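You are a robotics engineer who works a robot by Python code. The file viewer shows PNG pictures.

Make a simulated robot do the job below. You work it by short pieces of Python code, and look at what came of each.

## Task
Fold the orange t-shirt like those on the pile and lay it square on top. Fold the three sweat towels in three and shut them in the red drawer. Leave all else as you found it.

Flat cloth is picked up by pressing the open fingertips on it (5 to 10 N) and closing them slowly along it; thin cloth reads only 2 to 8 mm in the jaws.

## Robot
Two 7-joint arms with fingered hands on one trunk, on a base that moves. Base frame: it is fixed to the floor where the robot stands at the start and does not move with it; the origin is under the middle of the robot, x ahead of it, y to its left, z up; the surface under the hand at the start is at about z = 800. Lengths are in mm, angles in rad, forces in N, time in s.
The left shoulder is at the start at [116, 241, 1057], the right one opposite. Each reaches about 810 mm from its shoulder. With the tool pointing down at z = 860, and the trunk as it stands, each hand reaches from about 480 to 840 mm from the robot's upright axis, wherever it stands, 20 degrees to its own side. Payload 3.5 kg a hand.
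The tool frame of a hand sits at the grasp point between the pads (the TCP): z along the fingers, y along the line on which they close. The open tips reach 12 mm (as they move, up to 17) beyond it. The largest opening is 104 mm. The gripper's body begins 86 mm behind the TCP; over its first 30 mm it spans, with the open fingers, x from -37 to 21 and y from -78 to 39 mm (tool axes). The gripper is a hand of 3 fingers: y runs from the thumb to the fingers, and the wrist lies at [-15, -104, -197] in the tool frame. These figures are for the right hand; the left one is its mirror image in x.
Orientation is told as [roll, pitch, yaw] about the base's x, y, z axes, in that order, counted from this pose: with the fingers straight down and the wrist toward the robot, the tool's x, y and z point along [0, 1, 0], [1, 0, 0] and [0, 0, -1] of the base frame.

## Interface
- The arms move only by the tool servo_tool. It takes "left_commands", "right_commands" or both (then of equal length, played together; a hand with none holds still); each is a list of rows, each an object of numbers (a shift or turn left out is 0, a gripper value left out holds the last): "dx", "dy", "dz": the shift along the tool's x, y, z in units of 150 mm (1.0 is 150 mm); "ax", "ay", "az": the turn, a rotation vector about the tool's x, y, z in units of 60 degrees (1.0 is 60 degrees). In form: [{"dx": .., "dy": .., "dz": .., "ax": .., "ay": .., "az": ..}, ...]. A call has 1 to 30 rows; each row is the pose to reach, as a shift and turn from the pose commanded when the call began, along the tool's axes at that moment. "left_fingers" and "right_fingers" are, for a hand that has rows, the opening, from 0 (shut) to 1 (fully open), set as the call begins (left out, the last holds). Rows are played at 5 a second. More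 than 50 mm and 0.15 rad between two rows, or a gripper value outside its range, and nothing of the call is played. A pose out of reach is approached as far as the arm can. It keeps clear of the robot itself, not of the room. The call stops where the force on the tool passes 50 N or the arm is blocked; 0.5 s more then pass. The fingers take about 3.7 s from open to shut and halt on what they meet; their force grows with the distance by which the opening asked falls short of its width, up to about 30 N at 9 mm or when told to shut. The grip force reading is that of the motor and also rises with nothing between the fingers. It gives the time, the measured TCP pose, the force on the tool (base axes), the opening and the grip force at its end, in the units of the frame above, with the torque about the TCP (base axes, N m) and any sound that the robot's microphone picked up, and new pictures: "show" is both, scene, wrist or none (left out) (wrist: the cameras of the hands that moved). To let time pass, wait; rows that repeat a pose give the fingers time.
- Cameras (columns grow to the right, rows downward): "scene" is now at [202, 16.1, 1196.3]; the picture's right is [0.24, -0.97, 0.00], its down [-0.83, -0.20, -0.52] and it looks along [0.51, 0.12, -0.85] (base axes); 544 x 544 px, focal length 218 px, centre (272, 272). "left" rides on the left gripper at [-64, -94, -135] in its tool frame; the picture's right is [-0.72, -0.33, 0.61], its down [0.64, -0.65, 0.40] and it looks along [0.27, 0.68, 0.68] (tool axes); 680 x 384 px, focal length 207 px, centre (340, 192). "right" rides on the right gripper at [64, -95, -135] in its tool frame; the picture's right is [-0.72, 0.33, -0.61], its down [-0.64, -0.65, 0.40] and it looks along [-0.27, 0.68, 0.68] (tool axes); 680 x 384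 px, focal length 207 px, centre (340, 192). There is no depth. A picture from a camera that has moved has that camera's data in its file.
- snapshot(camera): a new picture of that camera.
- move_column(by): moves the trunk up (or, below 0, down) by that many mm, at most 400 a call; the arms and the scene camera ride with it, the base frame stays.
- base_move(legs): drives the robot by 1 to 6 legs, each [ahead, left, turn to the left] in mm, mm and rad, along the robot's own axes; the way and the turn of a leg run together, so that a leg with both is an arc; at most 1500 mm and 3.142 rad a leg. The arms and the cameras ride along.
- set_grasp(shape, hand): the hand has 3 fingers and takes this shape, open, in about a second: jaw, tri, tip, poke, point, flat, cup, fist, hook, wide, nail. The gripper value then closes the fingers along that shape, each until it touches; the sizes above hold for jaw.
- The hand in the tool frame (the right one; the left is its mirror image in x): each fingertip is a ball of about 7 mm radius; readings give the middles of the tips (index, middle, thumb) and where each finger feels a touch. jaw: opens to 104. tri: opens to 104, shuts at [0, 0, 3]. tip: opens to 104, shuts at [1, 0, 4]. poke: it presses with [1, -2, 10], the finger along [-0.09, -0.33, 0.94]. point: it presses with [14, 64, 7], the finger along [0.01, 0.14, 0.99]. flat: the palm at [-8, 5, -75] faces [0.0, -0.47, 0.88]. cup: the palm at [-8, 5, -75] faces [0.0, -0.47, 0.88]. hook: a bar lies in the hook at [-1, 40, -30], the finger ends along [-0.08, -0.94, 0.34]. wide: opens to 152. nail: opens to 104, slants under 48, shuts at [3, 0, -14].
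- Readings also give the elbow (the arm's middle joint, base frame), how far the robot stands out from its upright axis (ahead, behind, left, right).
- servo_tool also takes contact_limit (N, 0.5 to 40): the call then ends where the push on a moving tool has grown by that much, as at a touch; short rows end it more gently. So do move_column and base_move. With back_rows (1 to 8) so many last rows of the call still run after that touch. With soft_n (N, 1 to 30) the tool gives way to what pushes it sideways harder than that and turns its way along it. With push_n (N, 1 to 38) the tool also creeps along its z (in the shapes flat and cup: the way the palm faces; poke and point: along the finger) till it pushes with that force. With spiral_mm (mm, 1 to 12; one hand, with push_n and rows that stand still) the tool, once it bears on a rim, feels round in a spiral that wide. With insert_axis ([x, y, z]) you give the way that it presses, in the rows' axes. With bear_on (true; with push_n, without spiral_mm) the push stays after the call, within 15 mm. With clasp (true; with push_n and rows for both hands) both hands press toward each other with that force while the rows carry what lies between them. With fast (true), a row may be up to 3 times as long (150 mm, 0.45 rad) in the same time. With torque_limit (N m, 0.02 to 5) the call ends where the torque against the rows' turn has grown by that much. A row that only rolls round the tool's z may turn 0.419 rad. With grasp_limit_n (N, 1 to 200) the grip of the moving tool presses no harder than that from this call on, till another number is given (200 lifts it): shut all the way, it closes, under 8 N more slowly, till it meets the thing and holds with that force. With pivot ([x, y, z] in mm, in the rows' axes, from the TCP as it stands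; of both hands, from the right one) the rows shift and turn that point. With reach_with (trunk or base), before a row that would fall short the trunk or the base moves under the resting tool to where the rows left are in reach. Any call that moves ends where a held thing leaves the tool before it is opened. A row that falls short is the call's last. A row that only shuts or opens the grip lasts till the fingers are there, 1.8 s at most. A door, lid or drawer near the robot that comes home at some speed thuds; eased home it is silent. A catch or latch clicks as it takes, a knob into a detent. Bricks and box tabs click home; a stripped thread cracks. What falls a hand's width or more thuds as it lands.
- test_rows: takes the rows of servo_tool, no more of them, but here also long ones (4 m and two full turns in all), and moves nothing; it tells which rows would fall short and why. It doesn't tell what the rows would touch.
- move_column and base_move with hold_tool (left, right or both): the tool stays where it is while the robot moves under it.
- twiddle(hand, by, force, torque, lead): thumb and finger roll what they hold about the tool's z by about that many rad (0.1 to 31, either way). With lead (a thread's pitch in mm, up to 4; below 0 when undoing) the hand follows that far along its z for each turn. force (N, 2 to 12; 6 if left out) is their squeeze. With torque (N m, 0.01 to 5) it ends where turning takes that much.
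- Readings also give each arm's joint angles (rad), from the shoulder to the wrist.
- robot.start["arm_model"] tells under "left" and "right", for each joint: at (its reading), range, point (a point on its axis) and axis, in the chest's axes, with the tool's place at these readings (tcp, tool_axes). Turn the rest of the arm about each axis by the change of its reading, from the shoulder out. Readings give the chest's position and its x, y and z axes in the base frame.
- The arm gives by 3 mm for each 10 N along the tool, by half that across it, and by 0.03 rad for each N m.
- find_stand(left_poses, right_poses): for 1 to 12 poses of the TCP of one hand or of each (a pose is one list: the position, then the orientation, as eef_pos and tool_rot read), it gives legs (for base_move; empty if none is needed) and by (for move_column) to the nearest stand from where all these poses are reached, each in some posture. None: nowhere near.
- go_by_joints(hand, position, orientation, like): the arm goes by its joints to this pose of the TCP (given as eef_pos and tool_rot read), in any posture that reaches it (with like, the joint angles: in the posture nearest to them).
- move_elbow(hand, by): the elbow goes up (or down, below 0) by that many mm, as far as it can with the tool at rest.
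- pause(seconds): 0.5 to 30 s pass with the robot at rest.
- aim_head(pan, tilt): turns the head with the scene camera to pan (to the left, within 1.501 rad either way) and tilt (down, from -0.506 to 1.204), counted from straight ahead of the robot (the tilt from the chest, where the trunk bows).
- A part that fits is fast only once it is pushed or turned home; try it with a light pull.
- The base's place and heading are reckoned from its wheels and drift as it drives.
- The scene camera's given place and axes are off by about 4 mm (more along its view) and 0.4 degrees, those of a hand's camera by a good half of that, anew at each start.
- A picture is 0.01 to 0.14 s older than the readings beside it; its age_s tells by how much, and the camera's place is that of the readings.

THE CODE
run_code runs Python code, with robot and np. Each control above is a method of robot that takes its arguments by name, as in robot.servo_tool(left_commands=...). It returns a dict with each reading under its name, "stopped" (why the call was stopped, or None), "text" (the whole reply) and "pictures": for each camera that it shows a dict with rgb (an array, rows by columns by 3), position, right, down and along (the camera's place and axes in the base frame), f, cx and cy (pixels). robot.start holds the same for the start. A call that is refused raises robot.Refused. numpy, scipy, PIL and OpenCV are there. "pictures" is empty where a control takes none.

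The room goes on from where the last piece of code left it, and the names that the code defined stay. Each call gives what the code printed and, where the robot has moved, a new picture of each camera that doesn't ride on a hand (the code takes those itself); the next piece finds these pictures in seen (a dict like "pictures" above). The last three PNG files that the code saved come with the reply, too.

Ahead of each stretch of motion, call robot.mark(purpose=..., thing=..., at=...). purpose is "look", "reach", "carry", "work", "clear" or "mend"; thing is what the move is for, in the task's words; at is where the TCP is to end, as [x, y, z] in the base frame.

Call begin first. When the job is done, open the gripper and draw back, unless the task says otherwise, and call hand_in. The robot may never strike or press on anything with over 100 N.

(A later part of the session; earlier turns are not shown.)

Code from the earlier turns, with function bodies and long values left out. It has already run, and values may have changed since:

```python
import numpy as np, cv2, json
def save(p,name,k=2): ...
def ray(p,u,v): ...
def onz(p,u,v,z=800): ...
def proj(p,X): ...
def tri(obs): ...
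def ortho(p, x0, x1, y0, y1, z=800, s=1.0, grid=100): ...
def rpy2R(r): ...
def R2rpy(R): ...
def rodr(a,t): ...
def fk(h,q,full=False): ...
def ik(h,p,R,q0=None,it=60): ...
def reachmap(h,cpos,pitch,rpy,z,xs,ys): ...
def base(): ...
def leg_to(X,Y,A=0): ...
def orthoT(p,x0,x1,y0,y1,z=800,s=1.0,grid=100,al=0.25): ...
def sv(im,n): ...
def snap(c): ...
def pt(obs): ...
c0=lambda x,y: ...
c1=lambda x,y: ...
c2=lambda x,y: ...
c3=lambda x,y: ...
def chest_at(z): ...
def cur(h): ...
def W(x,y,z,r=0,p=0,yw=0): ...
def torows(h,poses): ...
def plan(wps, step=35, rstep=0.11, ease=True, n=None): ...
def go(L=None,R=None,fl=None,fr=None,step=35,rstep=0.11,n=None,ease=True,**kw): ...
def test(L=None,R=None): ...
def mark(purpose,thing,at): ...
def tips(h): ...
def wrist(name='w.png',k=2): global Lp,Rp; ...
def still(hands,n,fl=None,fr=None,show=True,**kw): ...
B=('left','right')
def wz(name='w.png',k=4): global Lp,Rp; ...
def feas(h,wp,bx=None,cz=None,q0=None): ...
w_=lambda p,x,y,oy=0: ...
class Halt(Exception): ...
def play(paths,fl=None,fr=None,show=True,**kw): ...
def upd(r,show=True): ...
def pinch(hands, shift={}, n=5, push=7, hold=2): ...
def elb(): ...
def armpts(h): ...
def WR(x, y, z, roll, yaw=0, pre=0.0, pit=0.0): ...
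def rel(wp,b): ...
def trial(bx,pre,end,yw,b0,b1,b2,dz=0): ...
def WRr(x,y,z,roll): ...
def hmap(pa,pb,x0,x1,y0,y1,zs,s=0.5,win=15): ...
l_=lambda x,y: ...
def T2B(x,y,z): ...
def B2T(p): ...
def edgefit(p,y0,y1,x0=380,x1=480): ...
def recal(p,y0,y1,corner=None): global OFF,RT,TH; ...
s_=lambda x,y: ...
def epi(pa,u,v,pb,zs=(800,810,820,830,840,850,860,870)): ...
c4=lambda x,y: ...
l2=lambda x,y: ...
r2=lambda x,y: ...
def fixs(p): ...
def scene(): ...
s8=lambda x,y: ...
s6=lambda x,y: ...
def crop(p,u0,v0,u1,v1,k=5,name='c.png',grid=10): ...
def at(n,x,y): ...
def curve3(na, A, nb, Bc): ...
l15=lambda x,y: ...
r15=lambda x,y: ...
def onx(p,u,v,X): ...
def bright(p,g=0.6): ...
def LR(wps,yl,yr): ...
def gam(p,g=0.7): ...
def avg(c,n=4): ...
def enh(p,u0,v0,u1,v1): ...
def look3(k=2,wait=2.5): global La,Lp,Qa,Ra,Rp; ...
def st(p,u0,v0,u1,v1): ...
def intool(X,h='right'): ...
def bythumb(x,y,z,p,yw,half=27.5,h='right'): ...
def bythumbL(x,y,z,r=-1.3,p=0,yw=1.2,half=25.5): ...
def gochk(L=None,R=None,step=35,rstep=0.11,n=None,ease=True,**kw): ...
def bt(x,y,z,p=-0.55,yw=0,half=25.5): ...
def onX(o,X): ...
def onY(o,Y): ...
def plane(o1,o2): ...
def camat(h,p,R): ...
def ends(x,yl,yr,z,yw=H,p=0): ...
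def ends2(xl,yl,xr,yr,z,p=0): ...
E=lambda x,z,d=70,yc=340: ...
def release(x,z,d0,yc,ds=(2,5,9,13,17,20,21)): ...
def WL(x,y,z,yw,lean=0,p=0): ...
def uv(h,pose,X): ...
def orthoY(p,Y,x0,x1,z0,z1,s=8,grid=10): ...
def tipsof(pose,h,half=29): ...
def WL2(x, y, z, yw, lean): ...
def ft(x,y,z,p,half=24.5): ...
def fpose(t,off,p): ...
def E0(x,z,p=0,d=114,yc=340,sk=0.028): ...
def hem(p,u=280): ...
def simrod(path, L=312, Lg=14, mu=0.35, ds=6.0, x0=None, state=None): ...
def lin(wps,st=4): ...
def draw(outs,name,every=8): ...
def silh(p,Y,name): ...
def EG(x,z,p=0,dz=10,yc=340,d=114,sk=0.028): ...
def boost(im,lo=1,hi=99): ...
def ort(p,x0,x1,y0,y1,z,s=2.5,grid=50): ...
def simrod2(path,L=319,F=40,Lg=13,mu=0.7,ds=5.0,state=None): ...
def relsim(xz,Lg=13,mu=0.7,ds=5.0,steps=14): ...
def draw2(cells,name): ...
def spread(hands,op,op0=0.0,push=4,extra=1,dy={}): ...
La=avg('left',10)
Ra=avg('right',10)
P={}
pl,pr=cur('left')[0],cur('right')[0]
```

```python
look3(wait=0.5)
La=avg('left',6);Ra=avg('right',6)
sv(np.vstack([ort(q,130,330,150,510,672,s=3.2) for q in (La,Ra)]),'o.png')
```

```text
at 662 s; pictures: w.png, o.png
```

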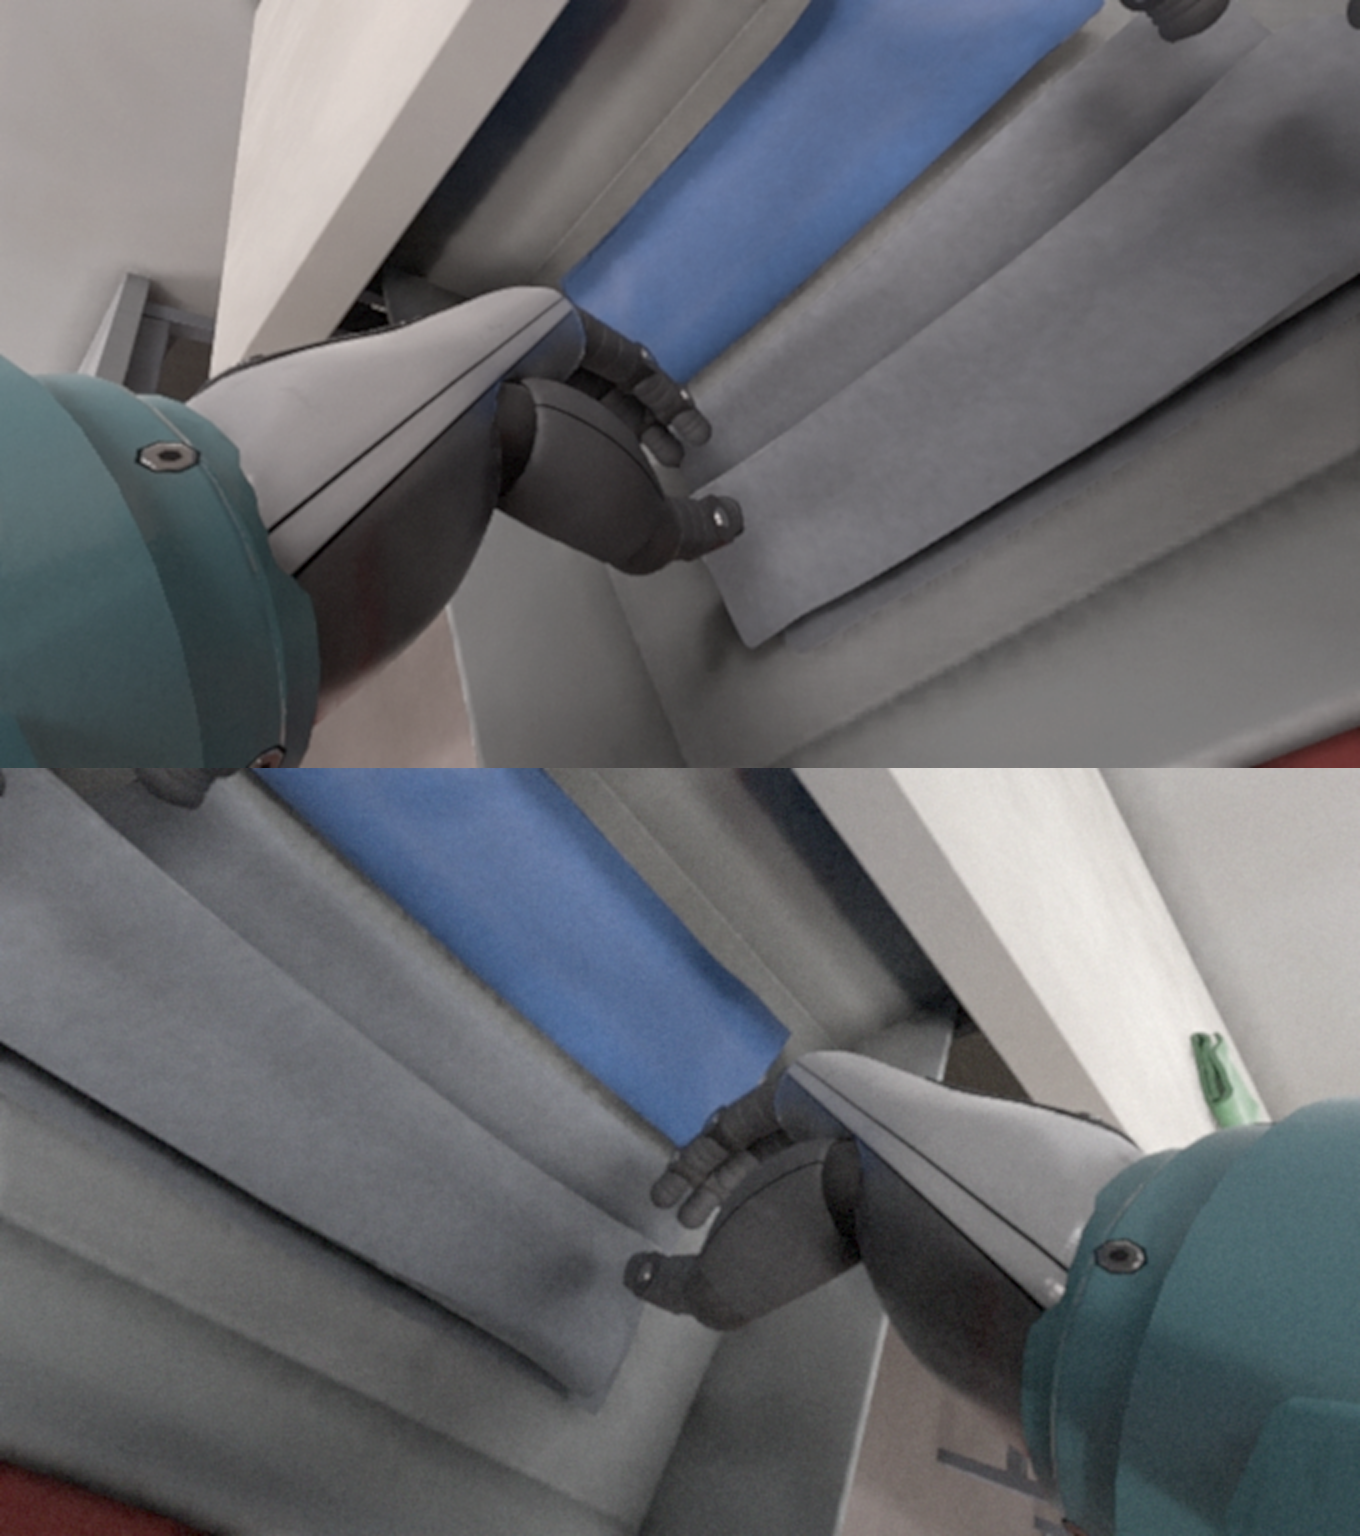

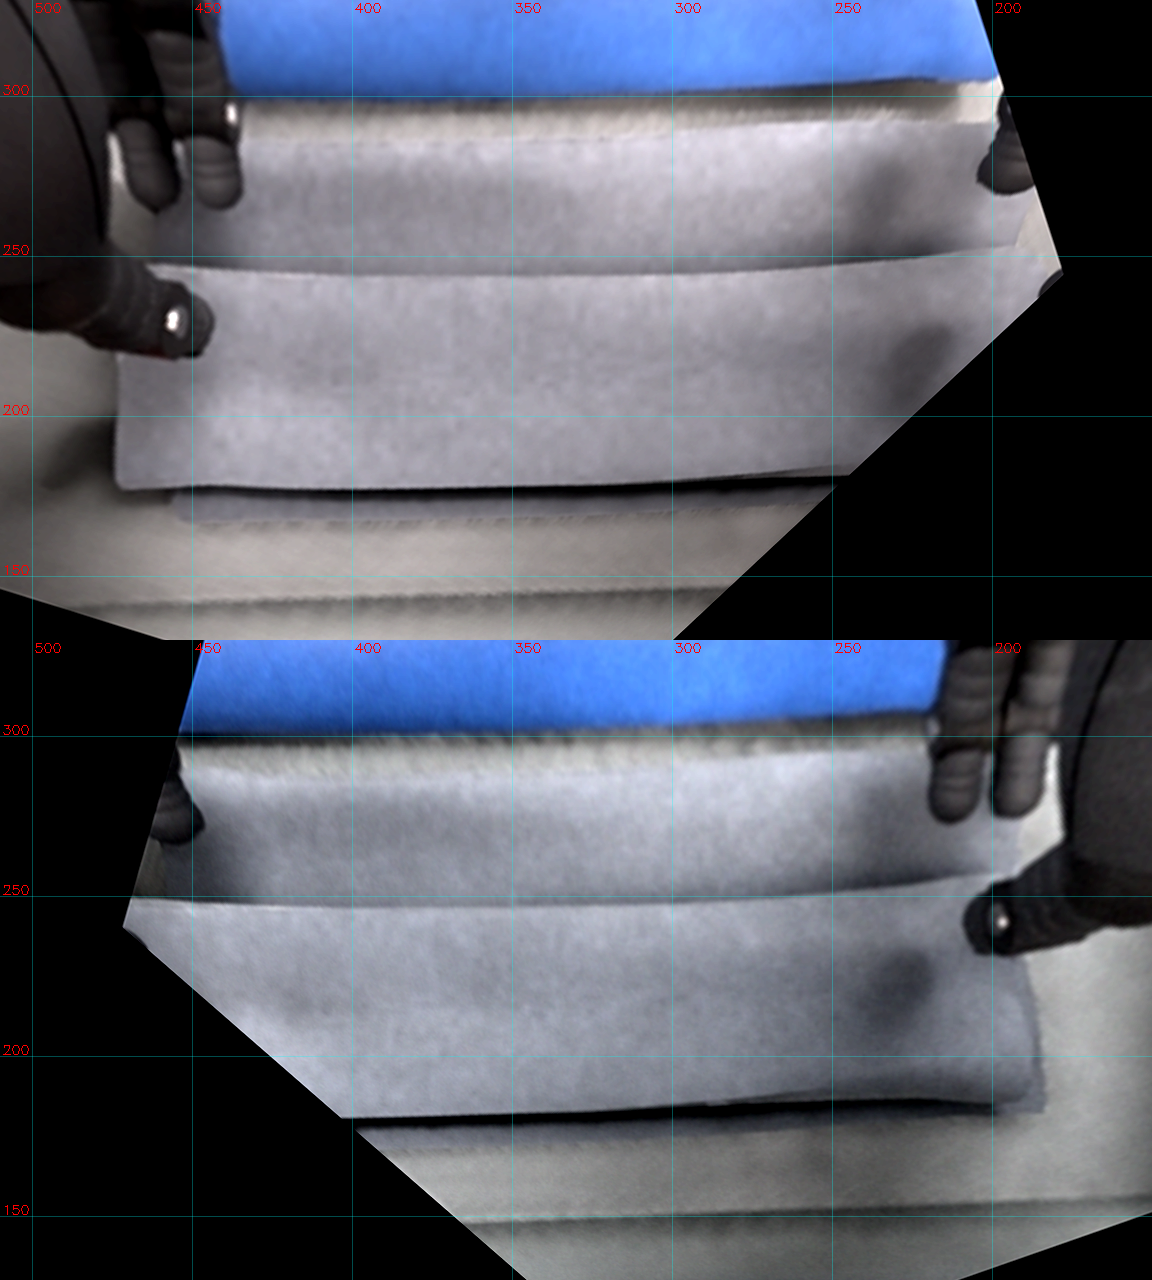

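```python
mark('mend','grey sweat towel',(194,327,678))
gochk([W(225,438,711,0,0.22,0.02),W(192,438,708,0,0.16,0.02),W(190,438,692,0,0.14,0.02)],[W(232,215,711,0,0.22,0.02),W(201,215,708,0,0.18,0.02),W(199,215,692,0,0.16,0.02)],step=14)
gochk([W(190,438,678,0,0.13,0.02)],[W(199,215,678.5,0,0.15,0.02)],step=5,contact_limit=3.5)
print(tips('left').round(0),tips('right').round(0))
look3(wait=0.5)
```

```text
t 664.2 | l [190.2 437.8 692. ] [0.   0.14 0.02] F[0.3, -0.3, 1.1] gap 24.4 gf 0 | r [198.9 214.6 691.8] [0.   0.16 0.02] F[1.1, 0.0, -0.3] gap 28.1 gf 0 {'stops so far': 1}
t 666.0 | STOPPED: stopped in row 5 (right hand): the force on the tool changed by as much as was asked; the commanded pose now lies on the row's line, as far along as the tool got | l [189.8 438.2 680.5] [0.   0.13 0.02] F[0.1, -0.4, 2.4] gap 25.8 gf 0 | r [199.6 215.2 681.7] [-0.    0.15  0.02] F[1.1, -0.1, 2.2] gap 28.1 gf 0 {'stops so far': 1, 'stopped in row 5 (right hand)': "the force on the tool changed by as much as was asked; the commanded pose now lies on the row's line, as far along as the tool got"}
[[210. 433. 673.]
 [209. 449. 674.]
 [169. 438. 680.]] [[219. 223. 675.]
 [219. 205. 675.]
 [177. 215. 681.]]
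at 666 s; pictures: scene, w.png
```

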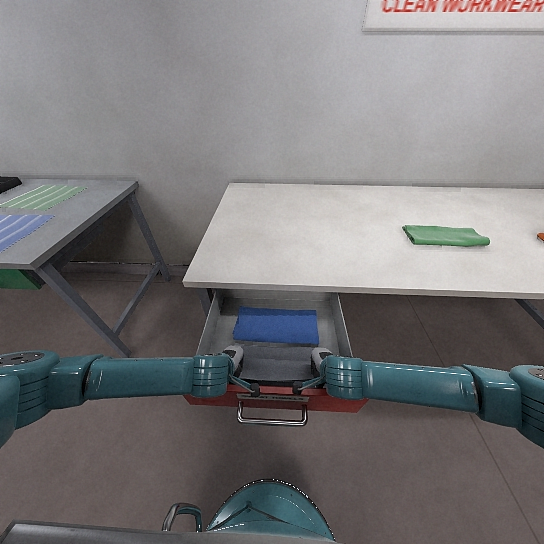

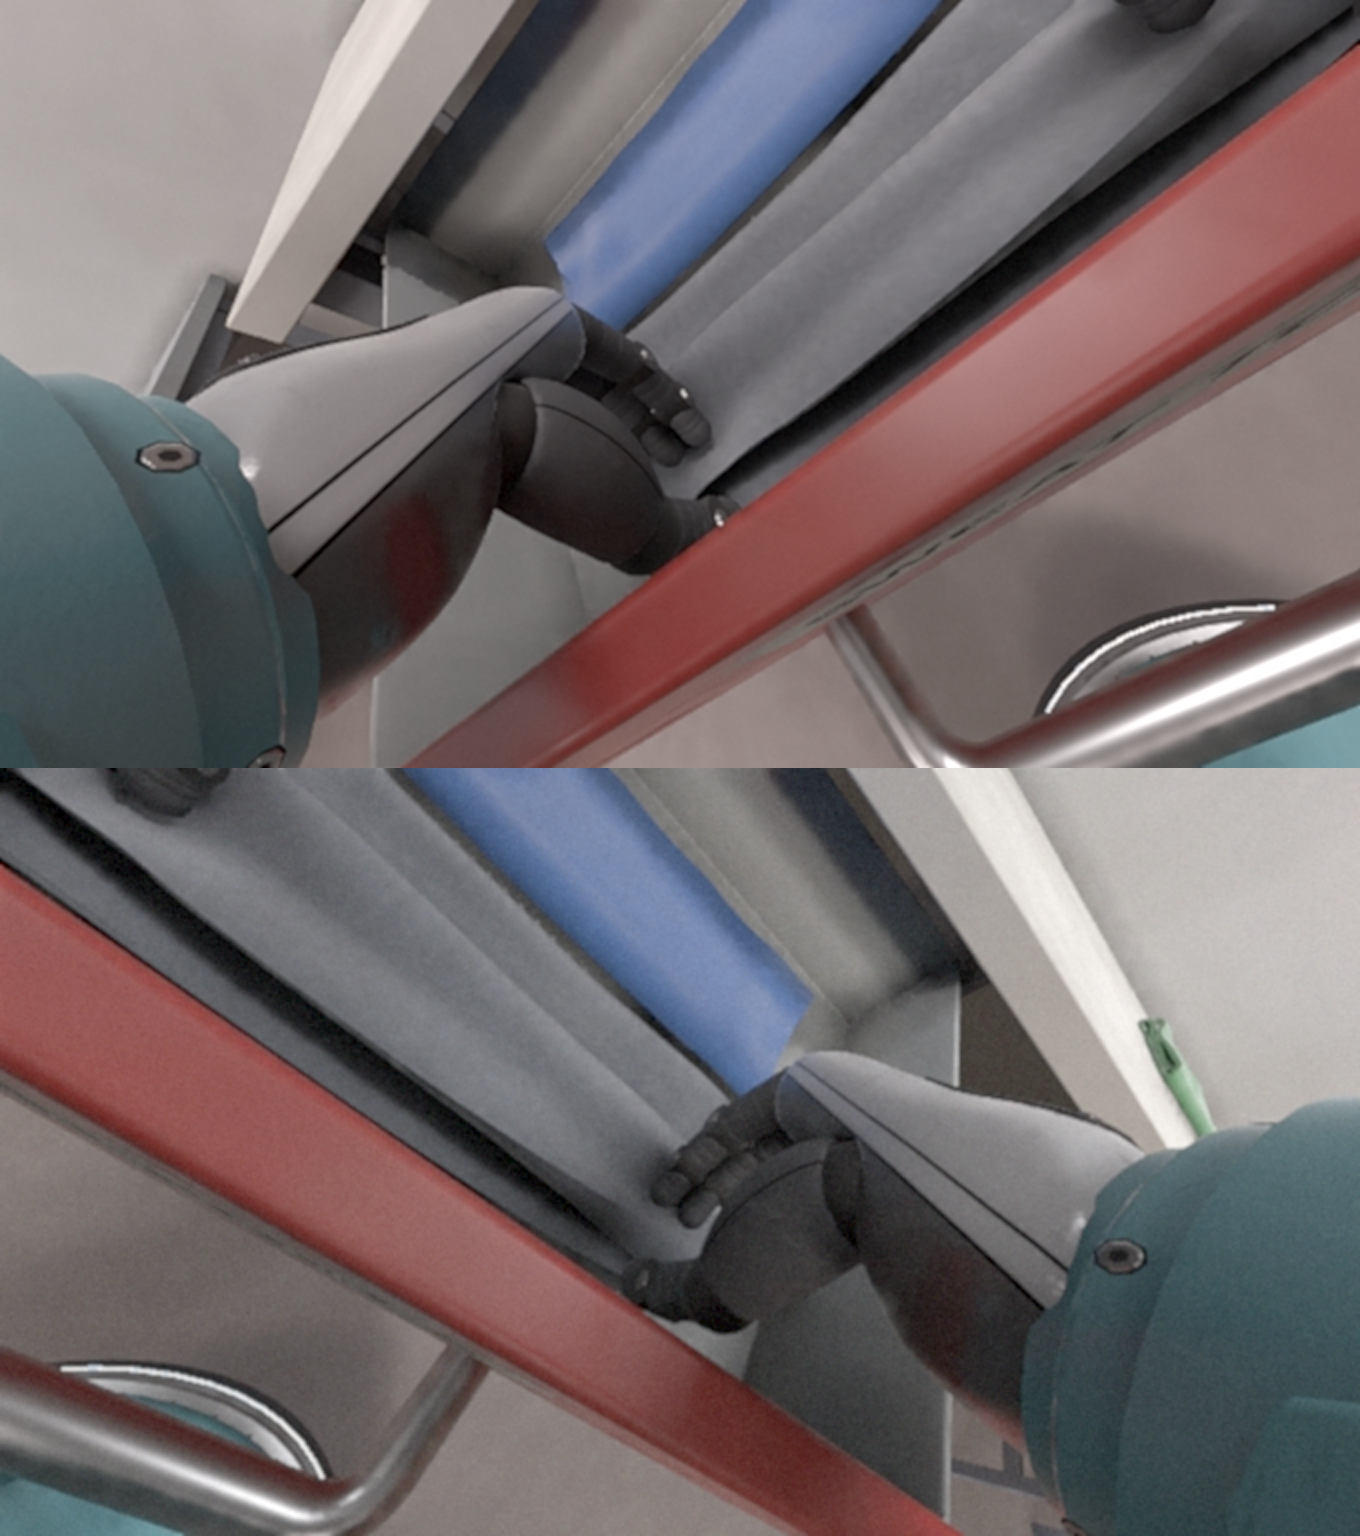

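```python
La=avg('left',6);Ra=avg('right',6)
sv(np.vstack([ort(q,130,330,150,510,672,s=3.2) for q in (La,Ra)]),'o.png')
crop(st(La,345,190,420,250),305,180,415,280,k=9,name='c0.png')
crop(st(Ra,250,190,330,250),260,180,370,280,k=9,name='c1.png')
```

```text
at 666 s; pictures: o.png, c0.png, c1.png
```

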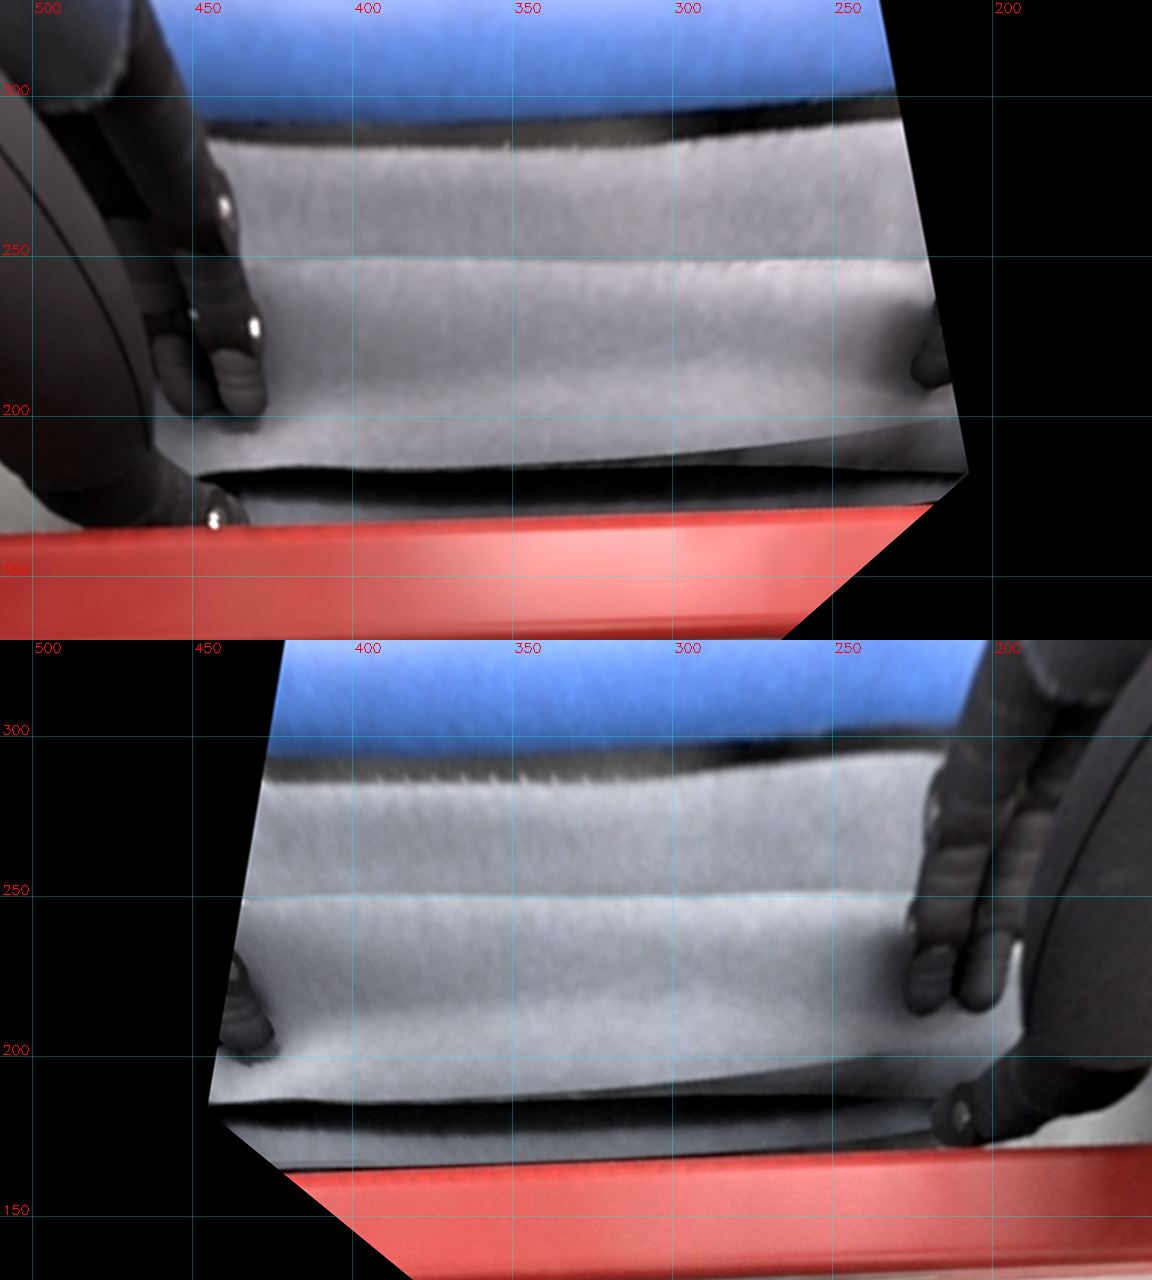

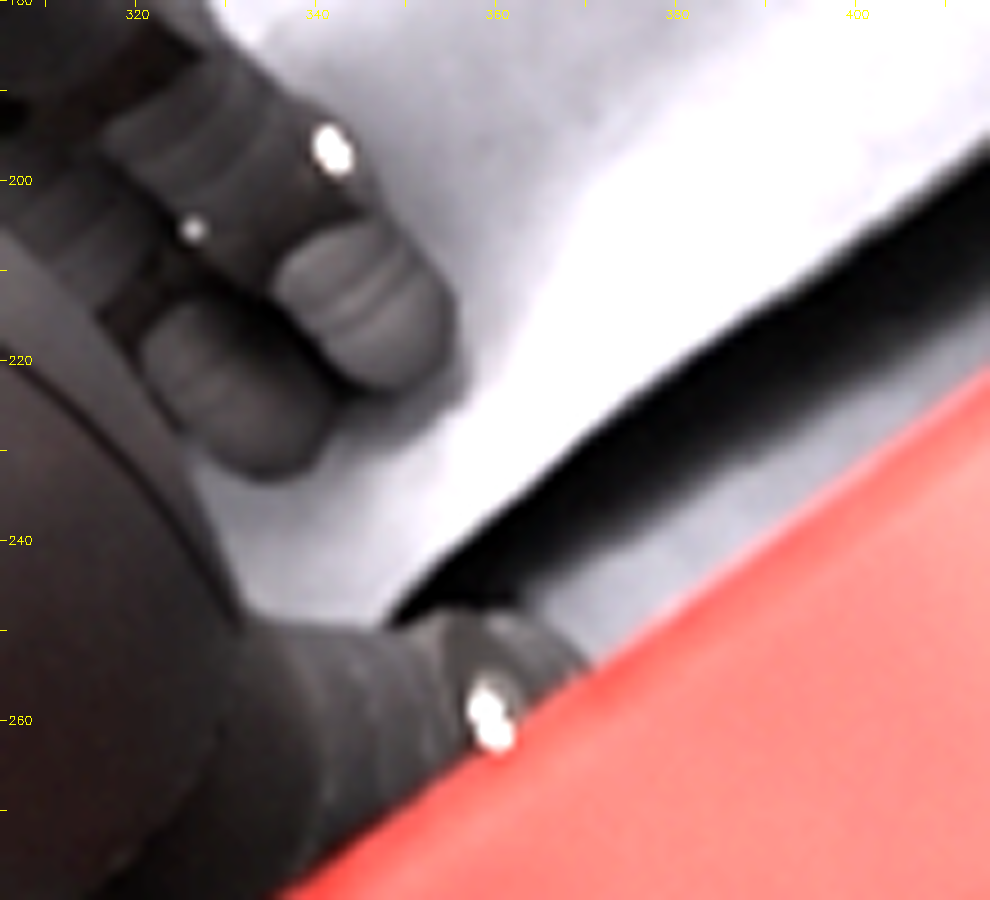

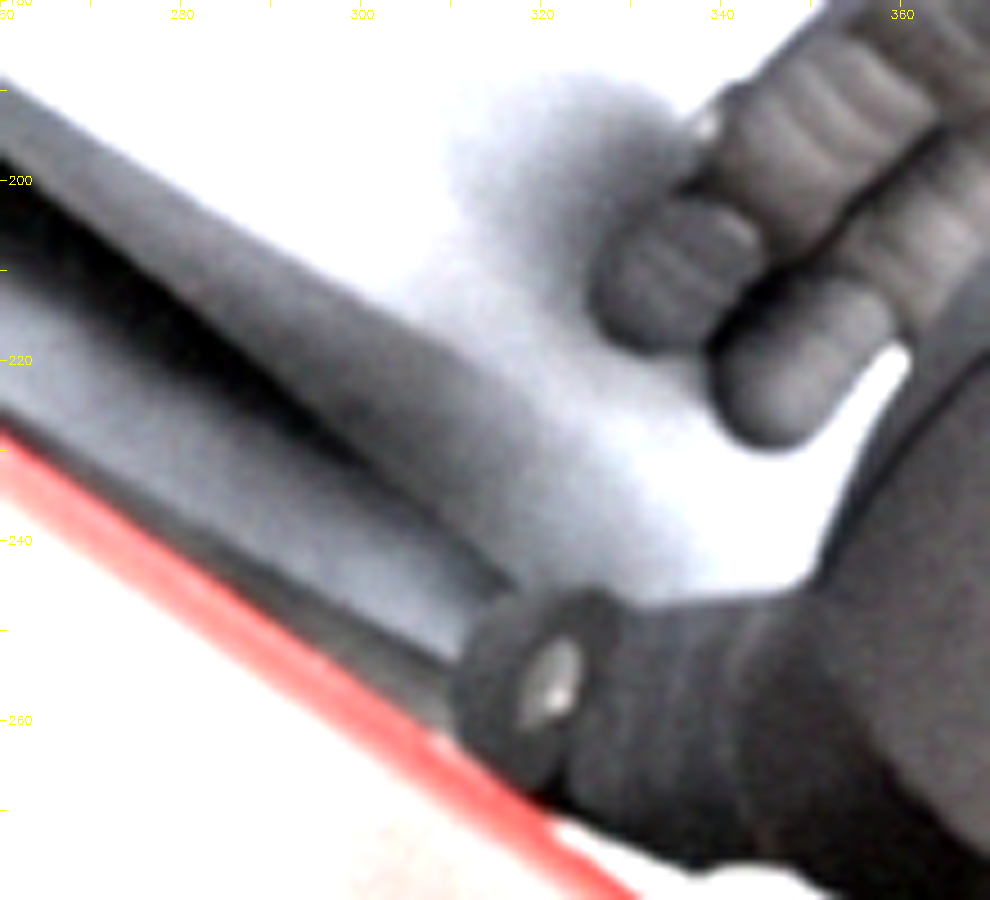

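```python
P={'left':[],'right':[]}
for f,g in ((0.25,0.4),(0.55,0.8),(0.85,1),(1,1),(1,1),(1,1),(1,1)):
    P['left'].append(W(190+6*f,438,680-1.5*g,0,0.13-0.09*g,0.02))
    P['right'].append(W(199.5+6*f,215,681.2-2.5*g,0,0.15-0.10*g,0.02))
play(P,fl=0,fr=0)
still(B,2)
mark('mend','grey sweat towel',(218,327,712))
gochk([W(202,437.5,692,0,0.06,0.02),W(214,437,712,0,0.1,0.02)],[W(211,215.5,692,0,0.06,0.02),W(222,216,712,0,0.1,0.02)],step=8)
look3(wait=0.5)
```

```text
t 667.9 | l [195.8 438.  679. ] [-0.    0.04  0.02] F[-0.1, -0.3, 3.1] gap 0.0 gf 30 | r [204.7 215.8 679.1] [0.   0.05 0.02] F[0.3, 1.8, 3.3] gap 0.0 gf 30 {'stops so far': 1}
t 668.7 | l [195.7 438.3 679. ] [-0.    0.04  0.02] F[0.0, 0.4, 3.0] gap 0.0 gf 30 | r [204.4 215.5 679. ] [0.   0.05 0.02] F[-0.4, 1.1, 3.5] gap 0.0 gf 30 {'stops so far': 1}
t 670.6 | l [214.2 436.9 711.3] [-0.    0.1   0.01] F[-0.1, -0.2, 0.0] gap 0.0 gf 30 | r [222.8 215.6 711.3] [-0.    0.1   0.02] F[0.6, 0.0, -0.5] gap 0.0 gf 30 {'stops so far': 1}
at 671 s; pictures: scene, w.png
```

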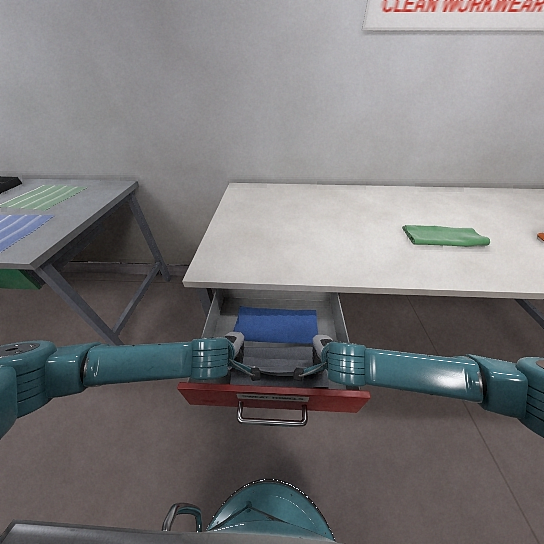

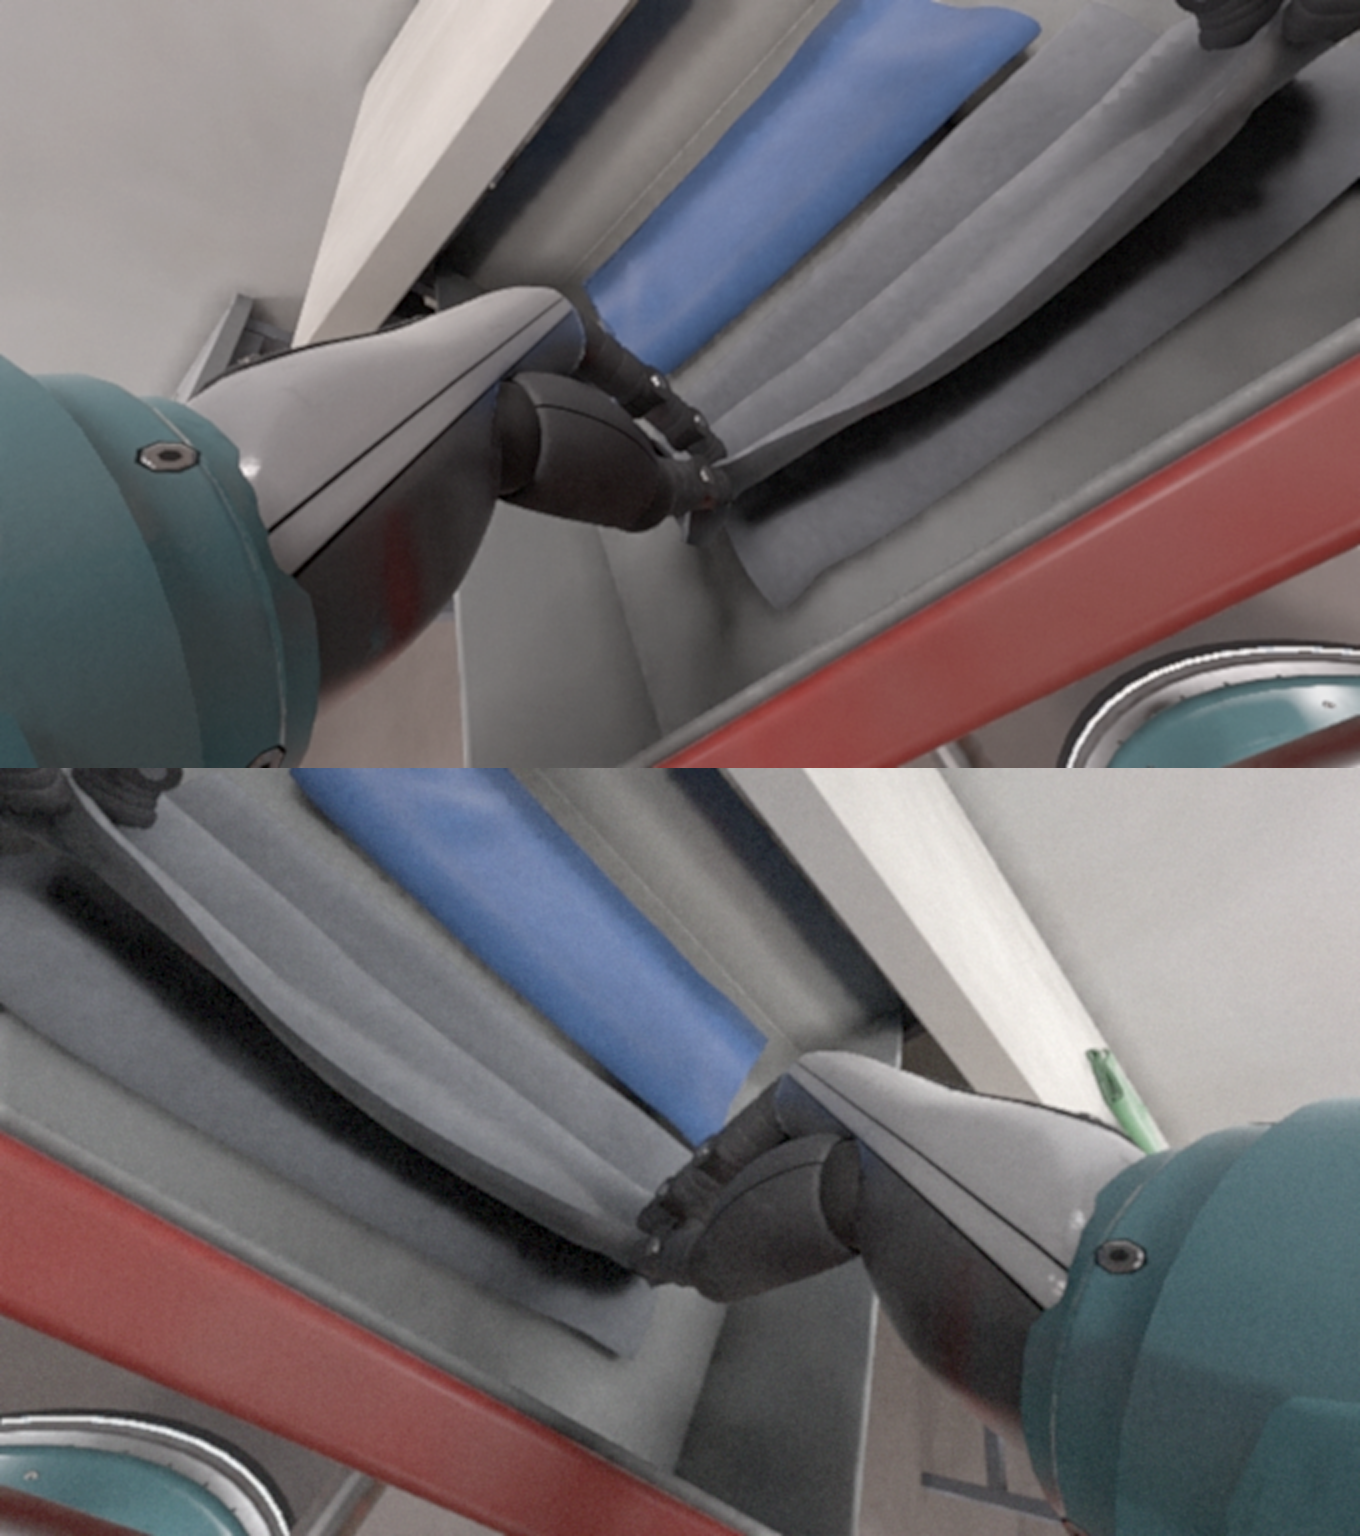

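```python
def EH(x,z,p=0,d=110,yc=326.5,sk=0.036):
    return W(x-d*sk,yc+d,z,0,p,0.02),W(x+d*sk,yc-d,z,0,p,0.02)
wp=[EH(254,740,0.05),EH(288,768,-0.1),EH(280,788,-0.15)]
mark('mend','grey sweat towel',(280,327,788))
gochk([w[0] for w in wp],[w[1] for w in wp],step=12)
upd(robot.pause(seconds=0.8),False)
look3(wait=0.3)
```

```text
t 673.5 | l [276.2 435.9 788.1] [ 0.   -0.15  0.02] F[0.4, -0.4, -0.6] gap 0.0 gf 30 | r [284.  215.7 787.8] [ 0.01 -0.15  0.02] F[0.1, 0.5, 0.2] gap 0.0 gf 30 {'stops so far': 1}
at 674 s; pictures: scene, w.png
```

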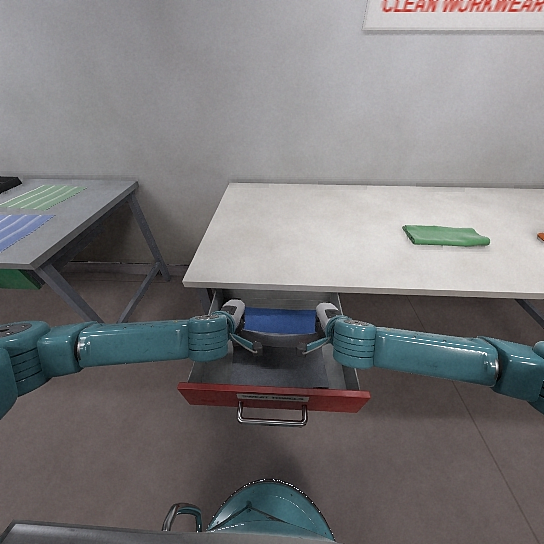

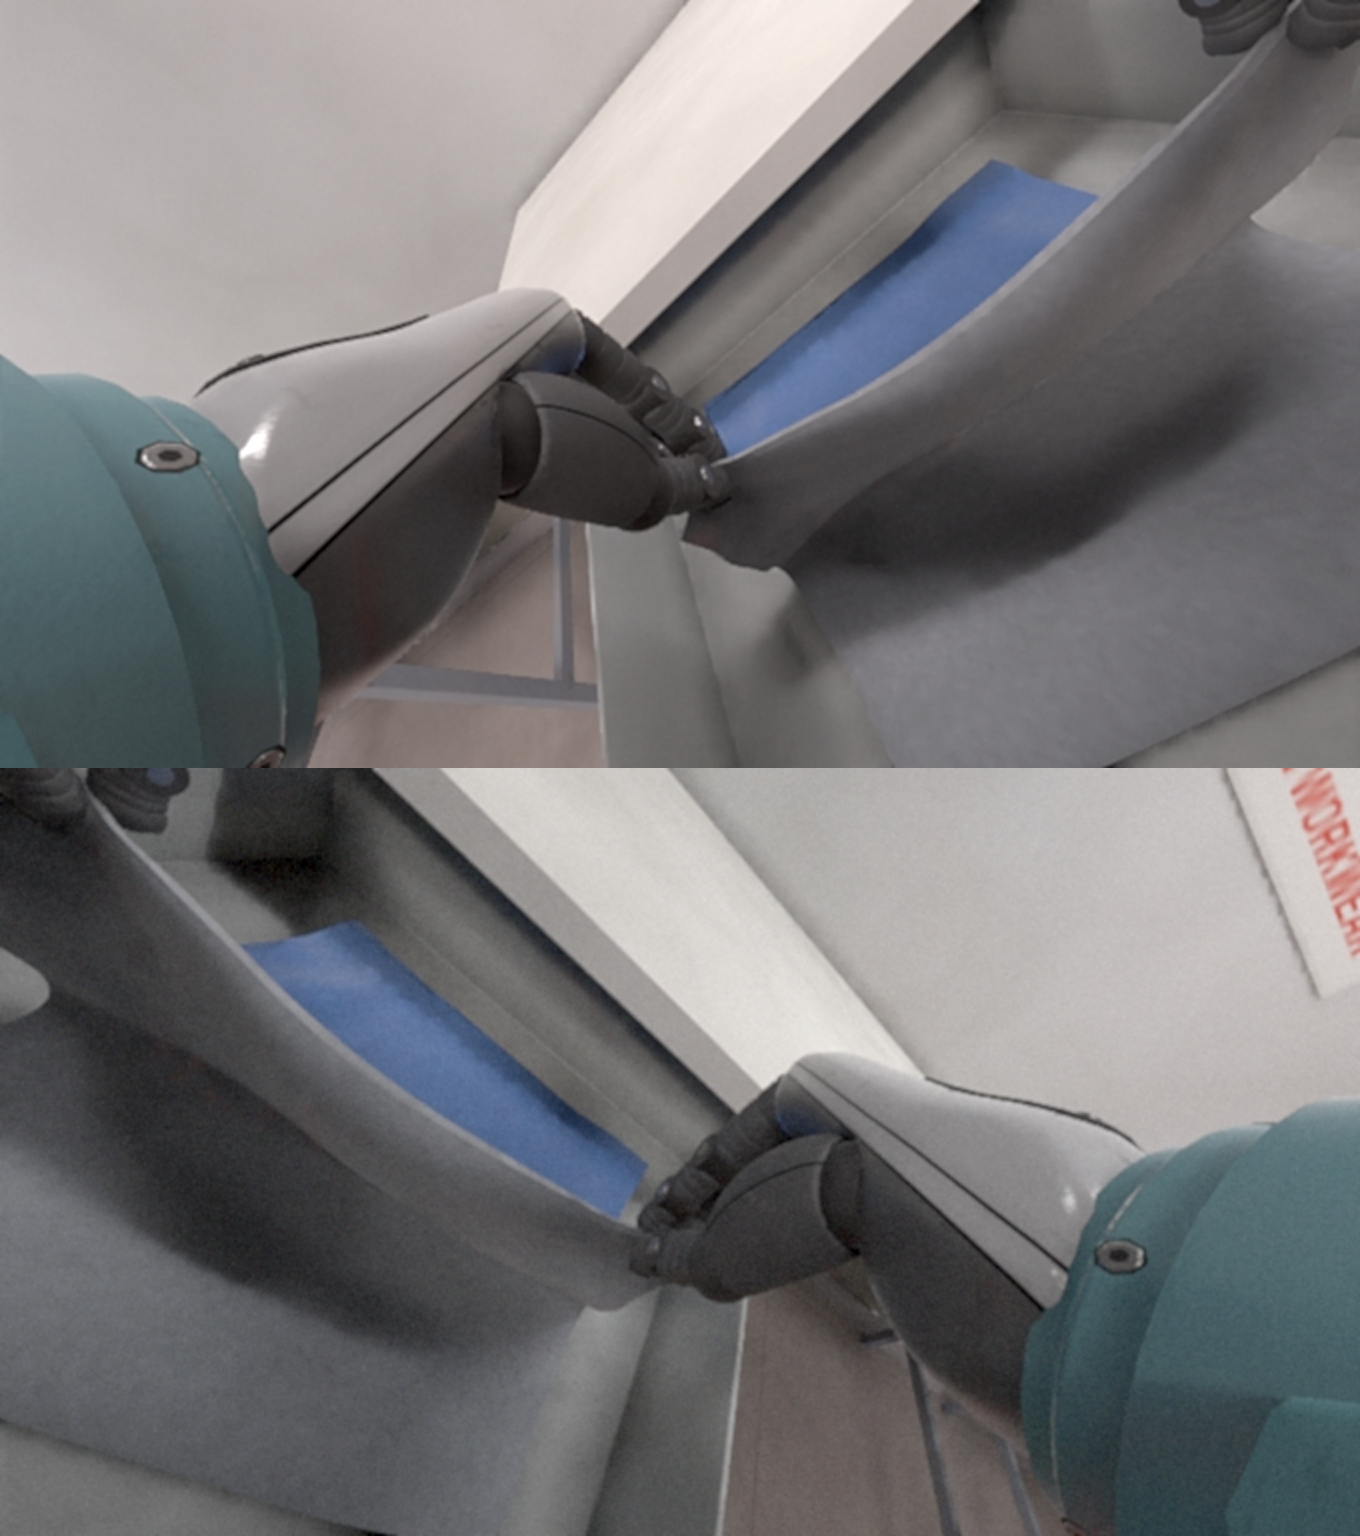

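```python
La=avg('left',6);Ra=avg('right',6);Qa=avg('scene',6)
sv(np.vstack([ort(q,130,380,130,530,657,s=2.2) for q in (La,Ra,Qa)]),'o.png')
```

```text
at 674 s; pictures: o.png
```

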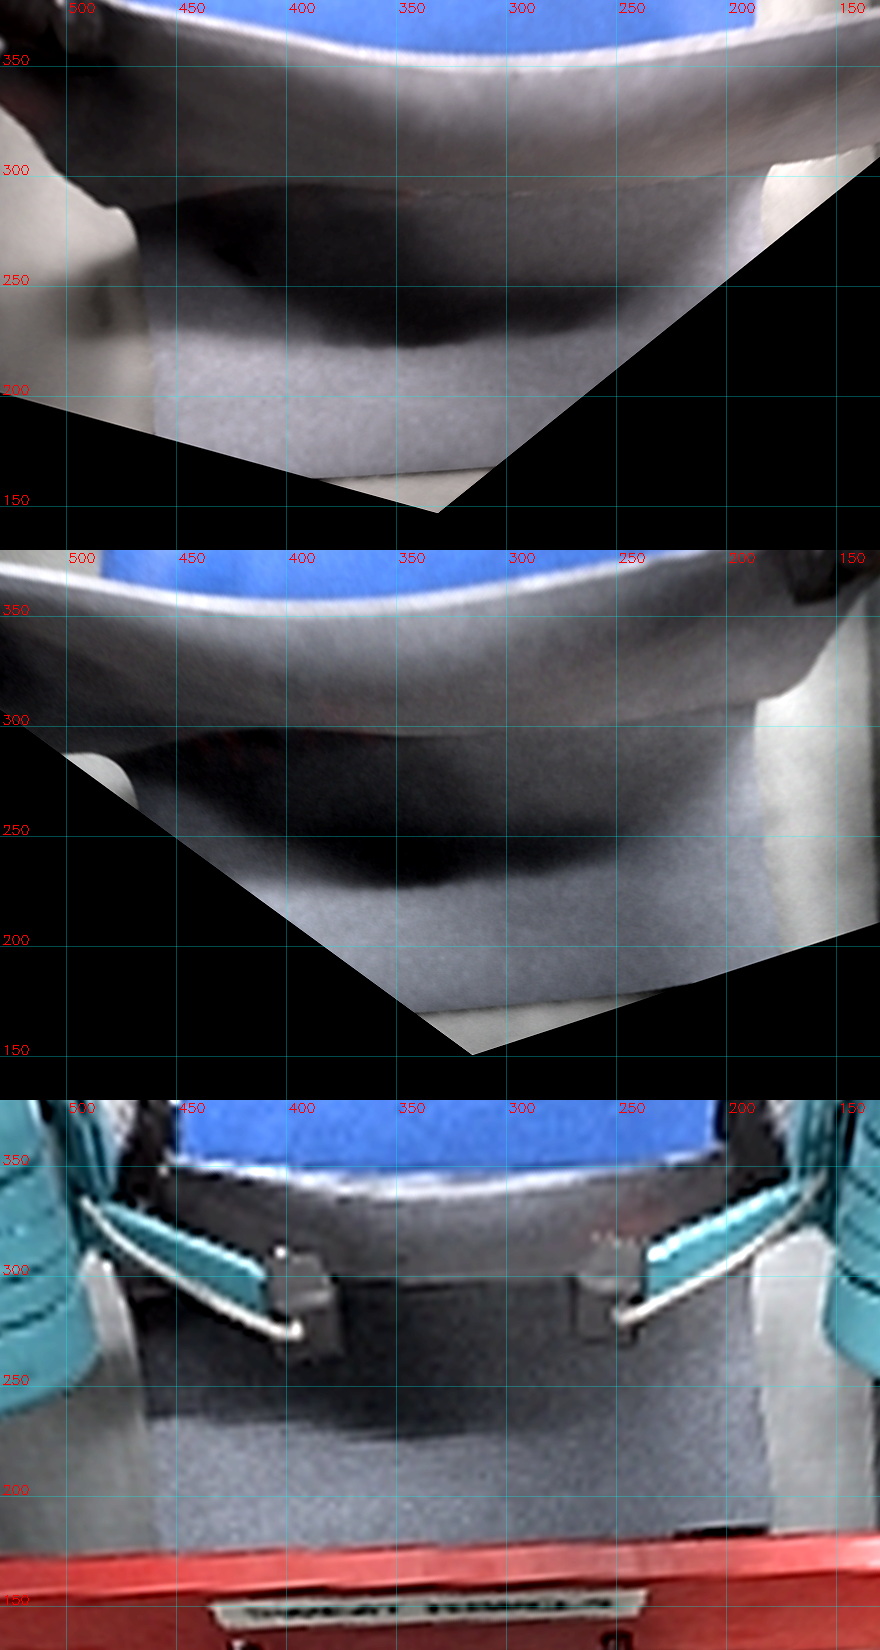

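```python
def EK(x,h,p=0,d=109.5,sk=0.09):
    c=np.array([169+x*np.cos(sk),318+x*np.sin(sk)]);n=np.array([-np.sin(sk),np.cos(sk)])
    return W(*(c+d*n),662+h,0,p,0.02+0.6*(sk-0.036)),W(*(c-d*n),662+h,0,p,0.02+0.6*(sk-0.036))
wp=[EK(108,104,-0.15,sk=0.07),EK(88,80,-0.12,sk=0.085),EK(66,58,-0.05),EK(48,40,0.03)]
mark('work','grey sweat towel',(217,322,702))
gochk([w[0] for w in wp],[w[1] for w in wp],step=10)
look3(wait=0.5)
La=avg('left',6);Ra=avg('right',6)
sv(np.vstack([ort(q,130,330,150,510,672,s=3.2) for q in (La,Ra)]),'o.png')
```

```text
t 677.5 | l [207.3 431.9 701.1] [0.   0.03 0.05] F[0.3, -0.6, 0.7] gap 0.0 gf 30 | r [227.2 213.8 701.6] [-0.    0.03  0.05] F[0.7, -0.2, 0.2] gap 0.0 gf 30 {'stops so far': 1}
at 679 s; pictures: scene, w.png, o.png
```

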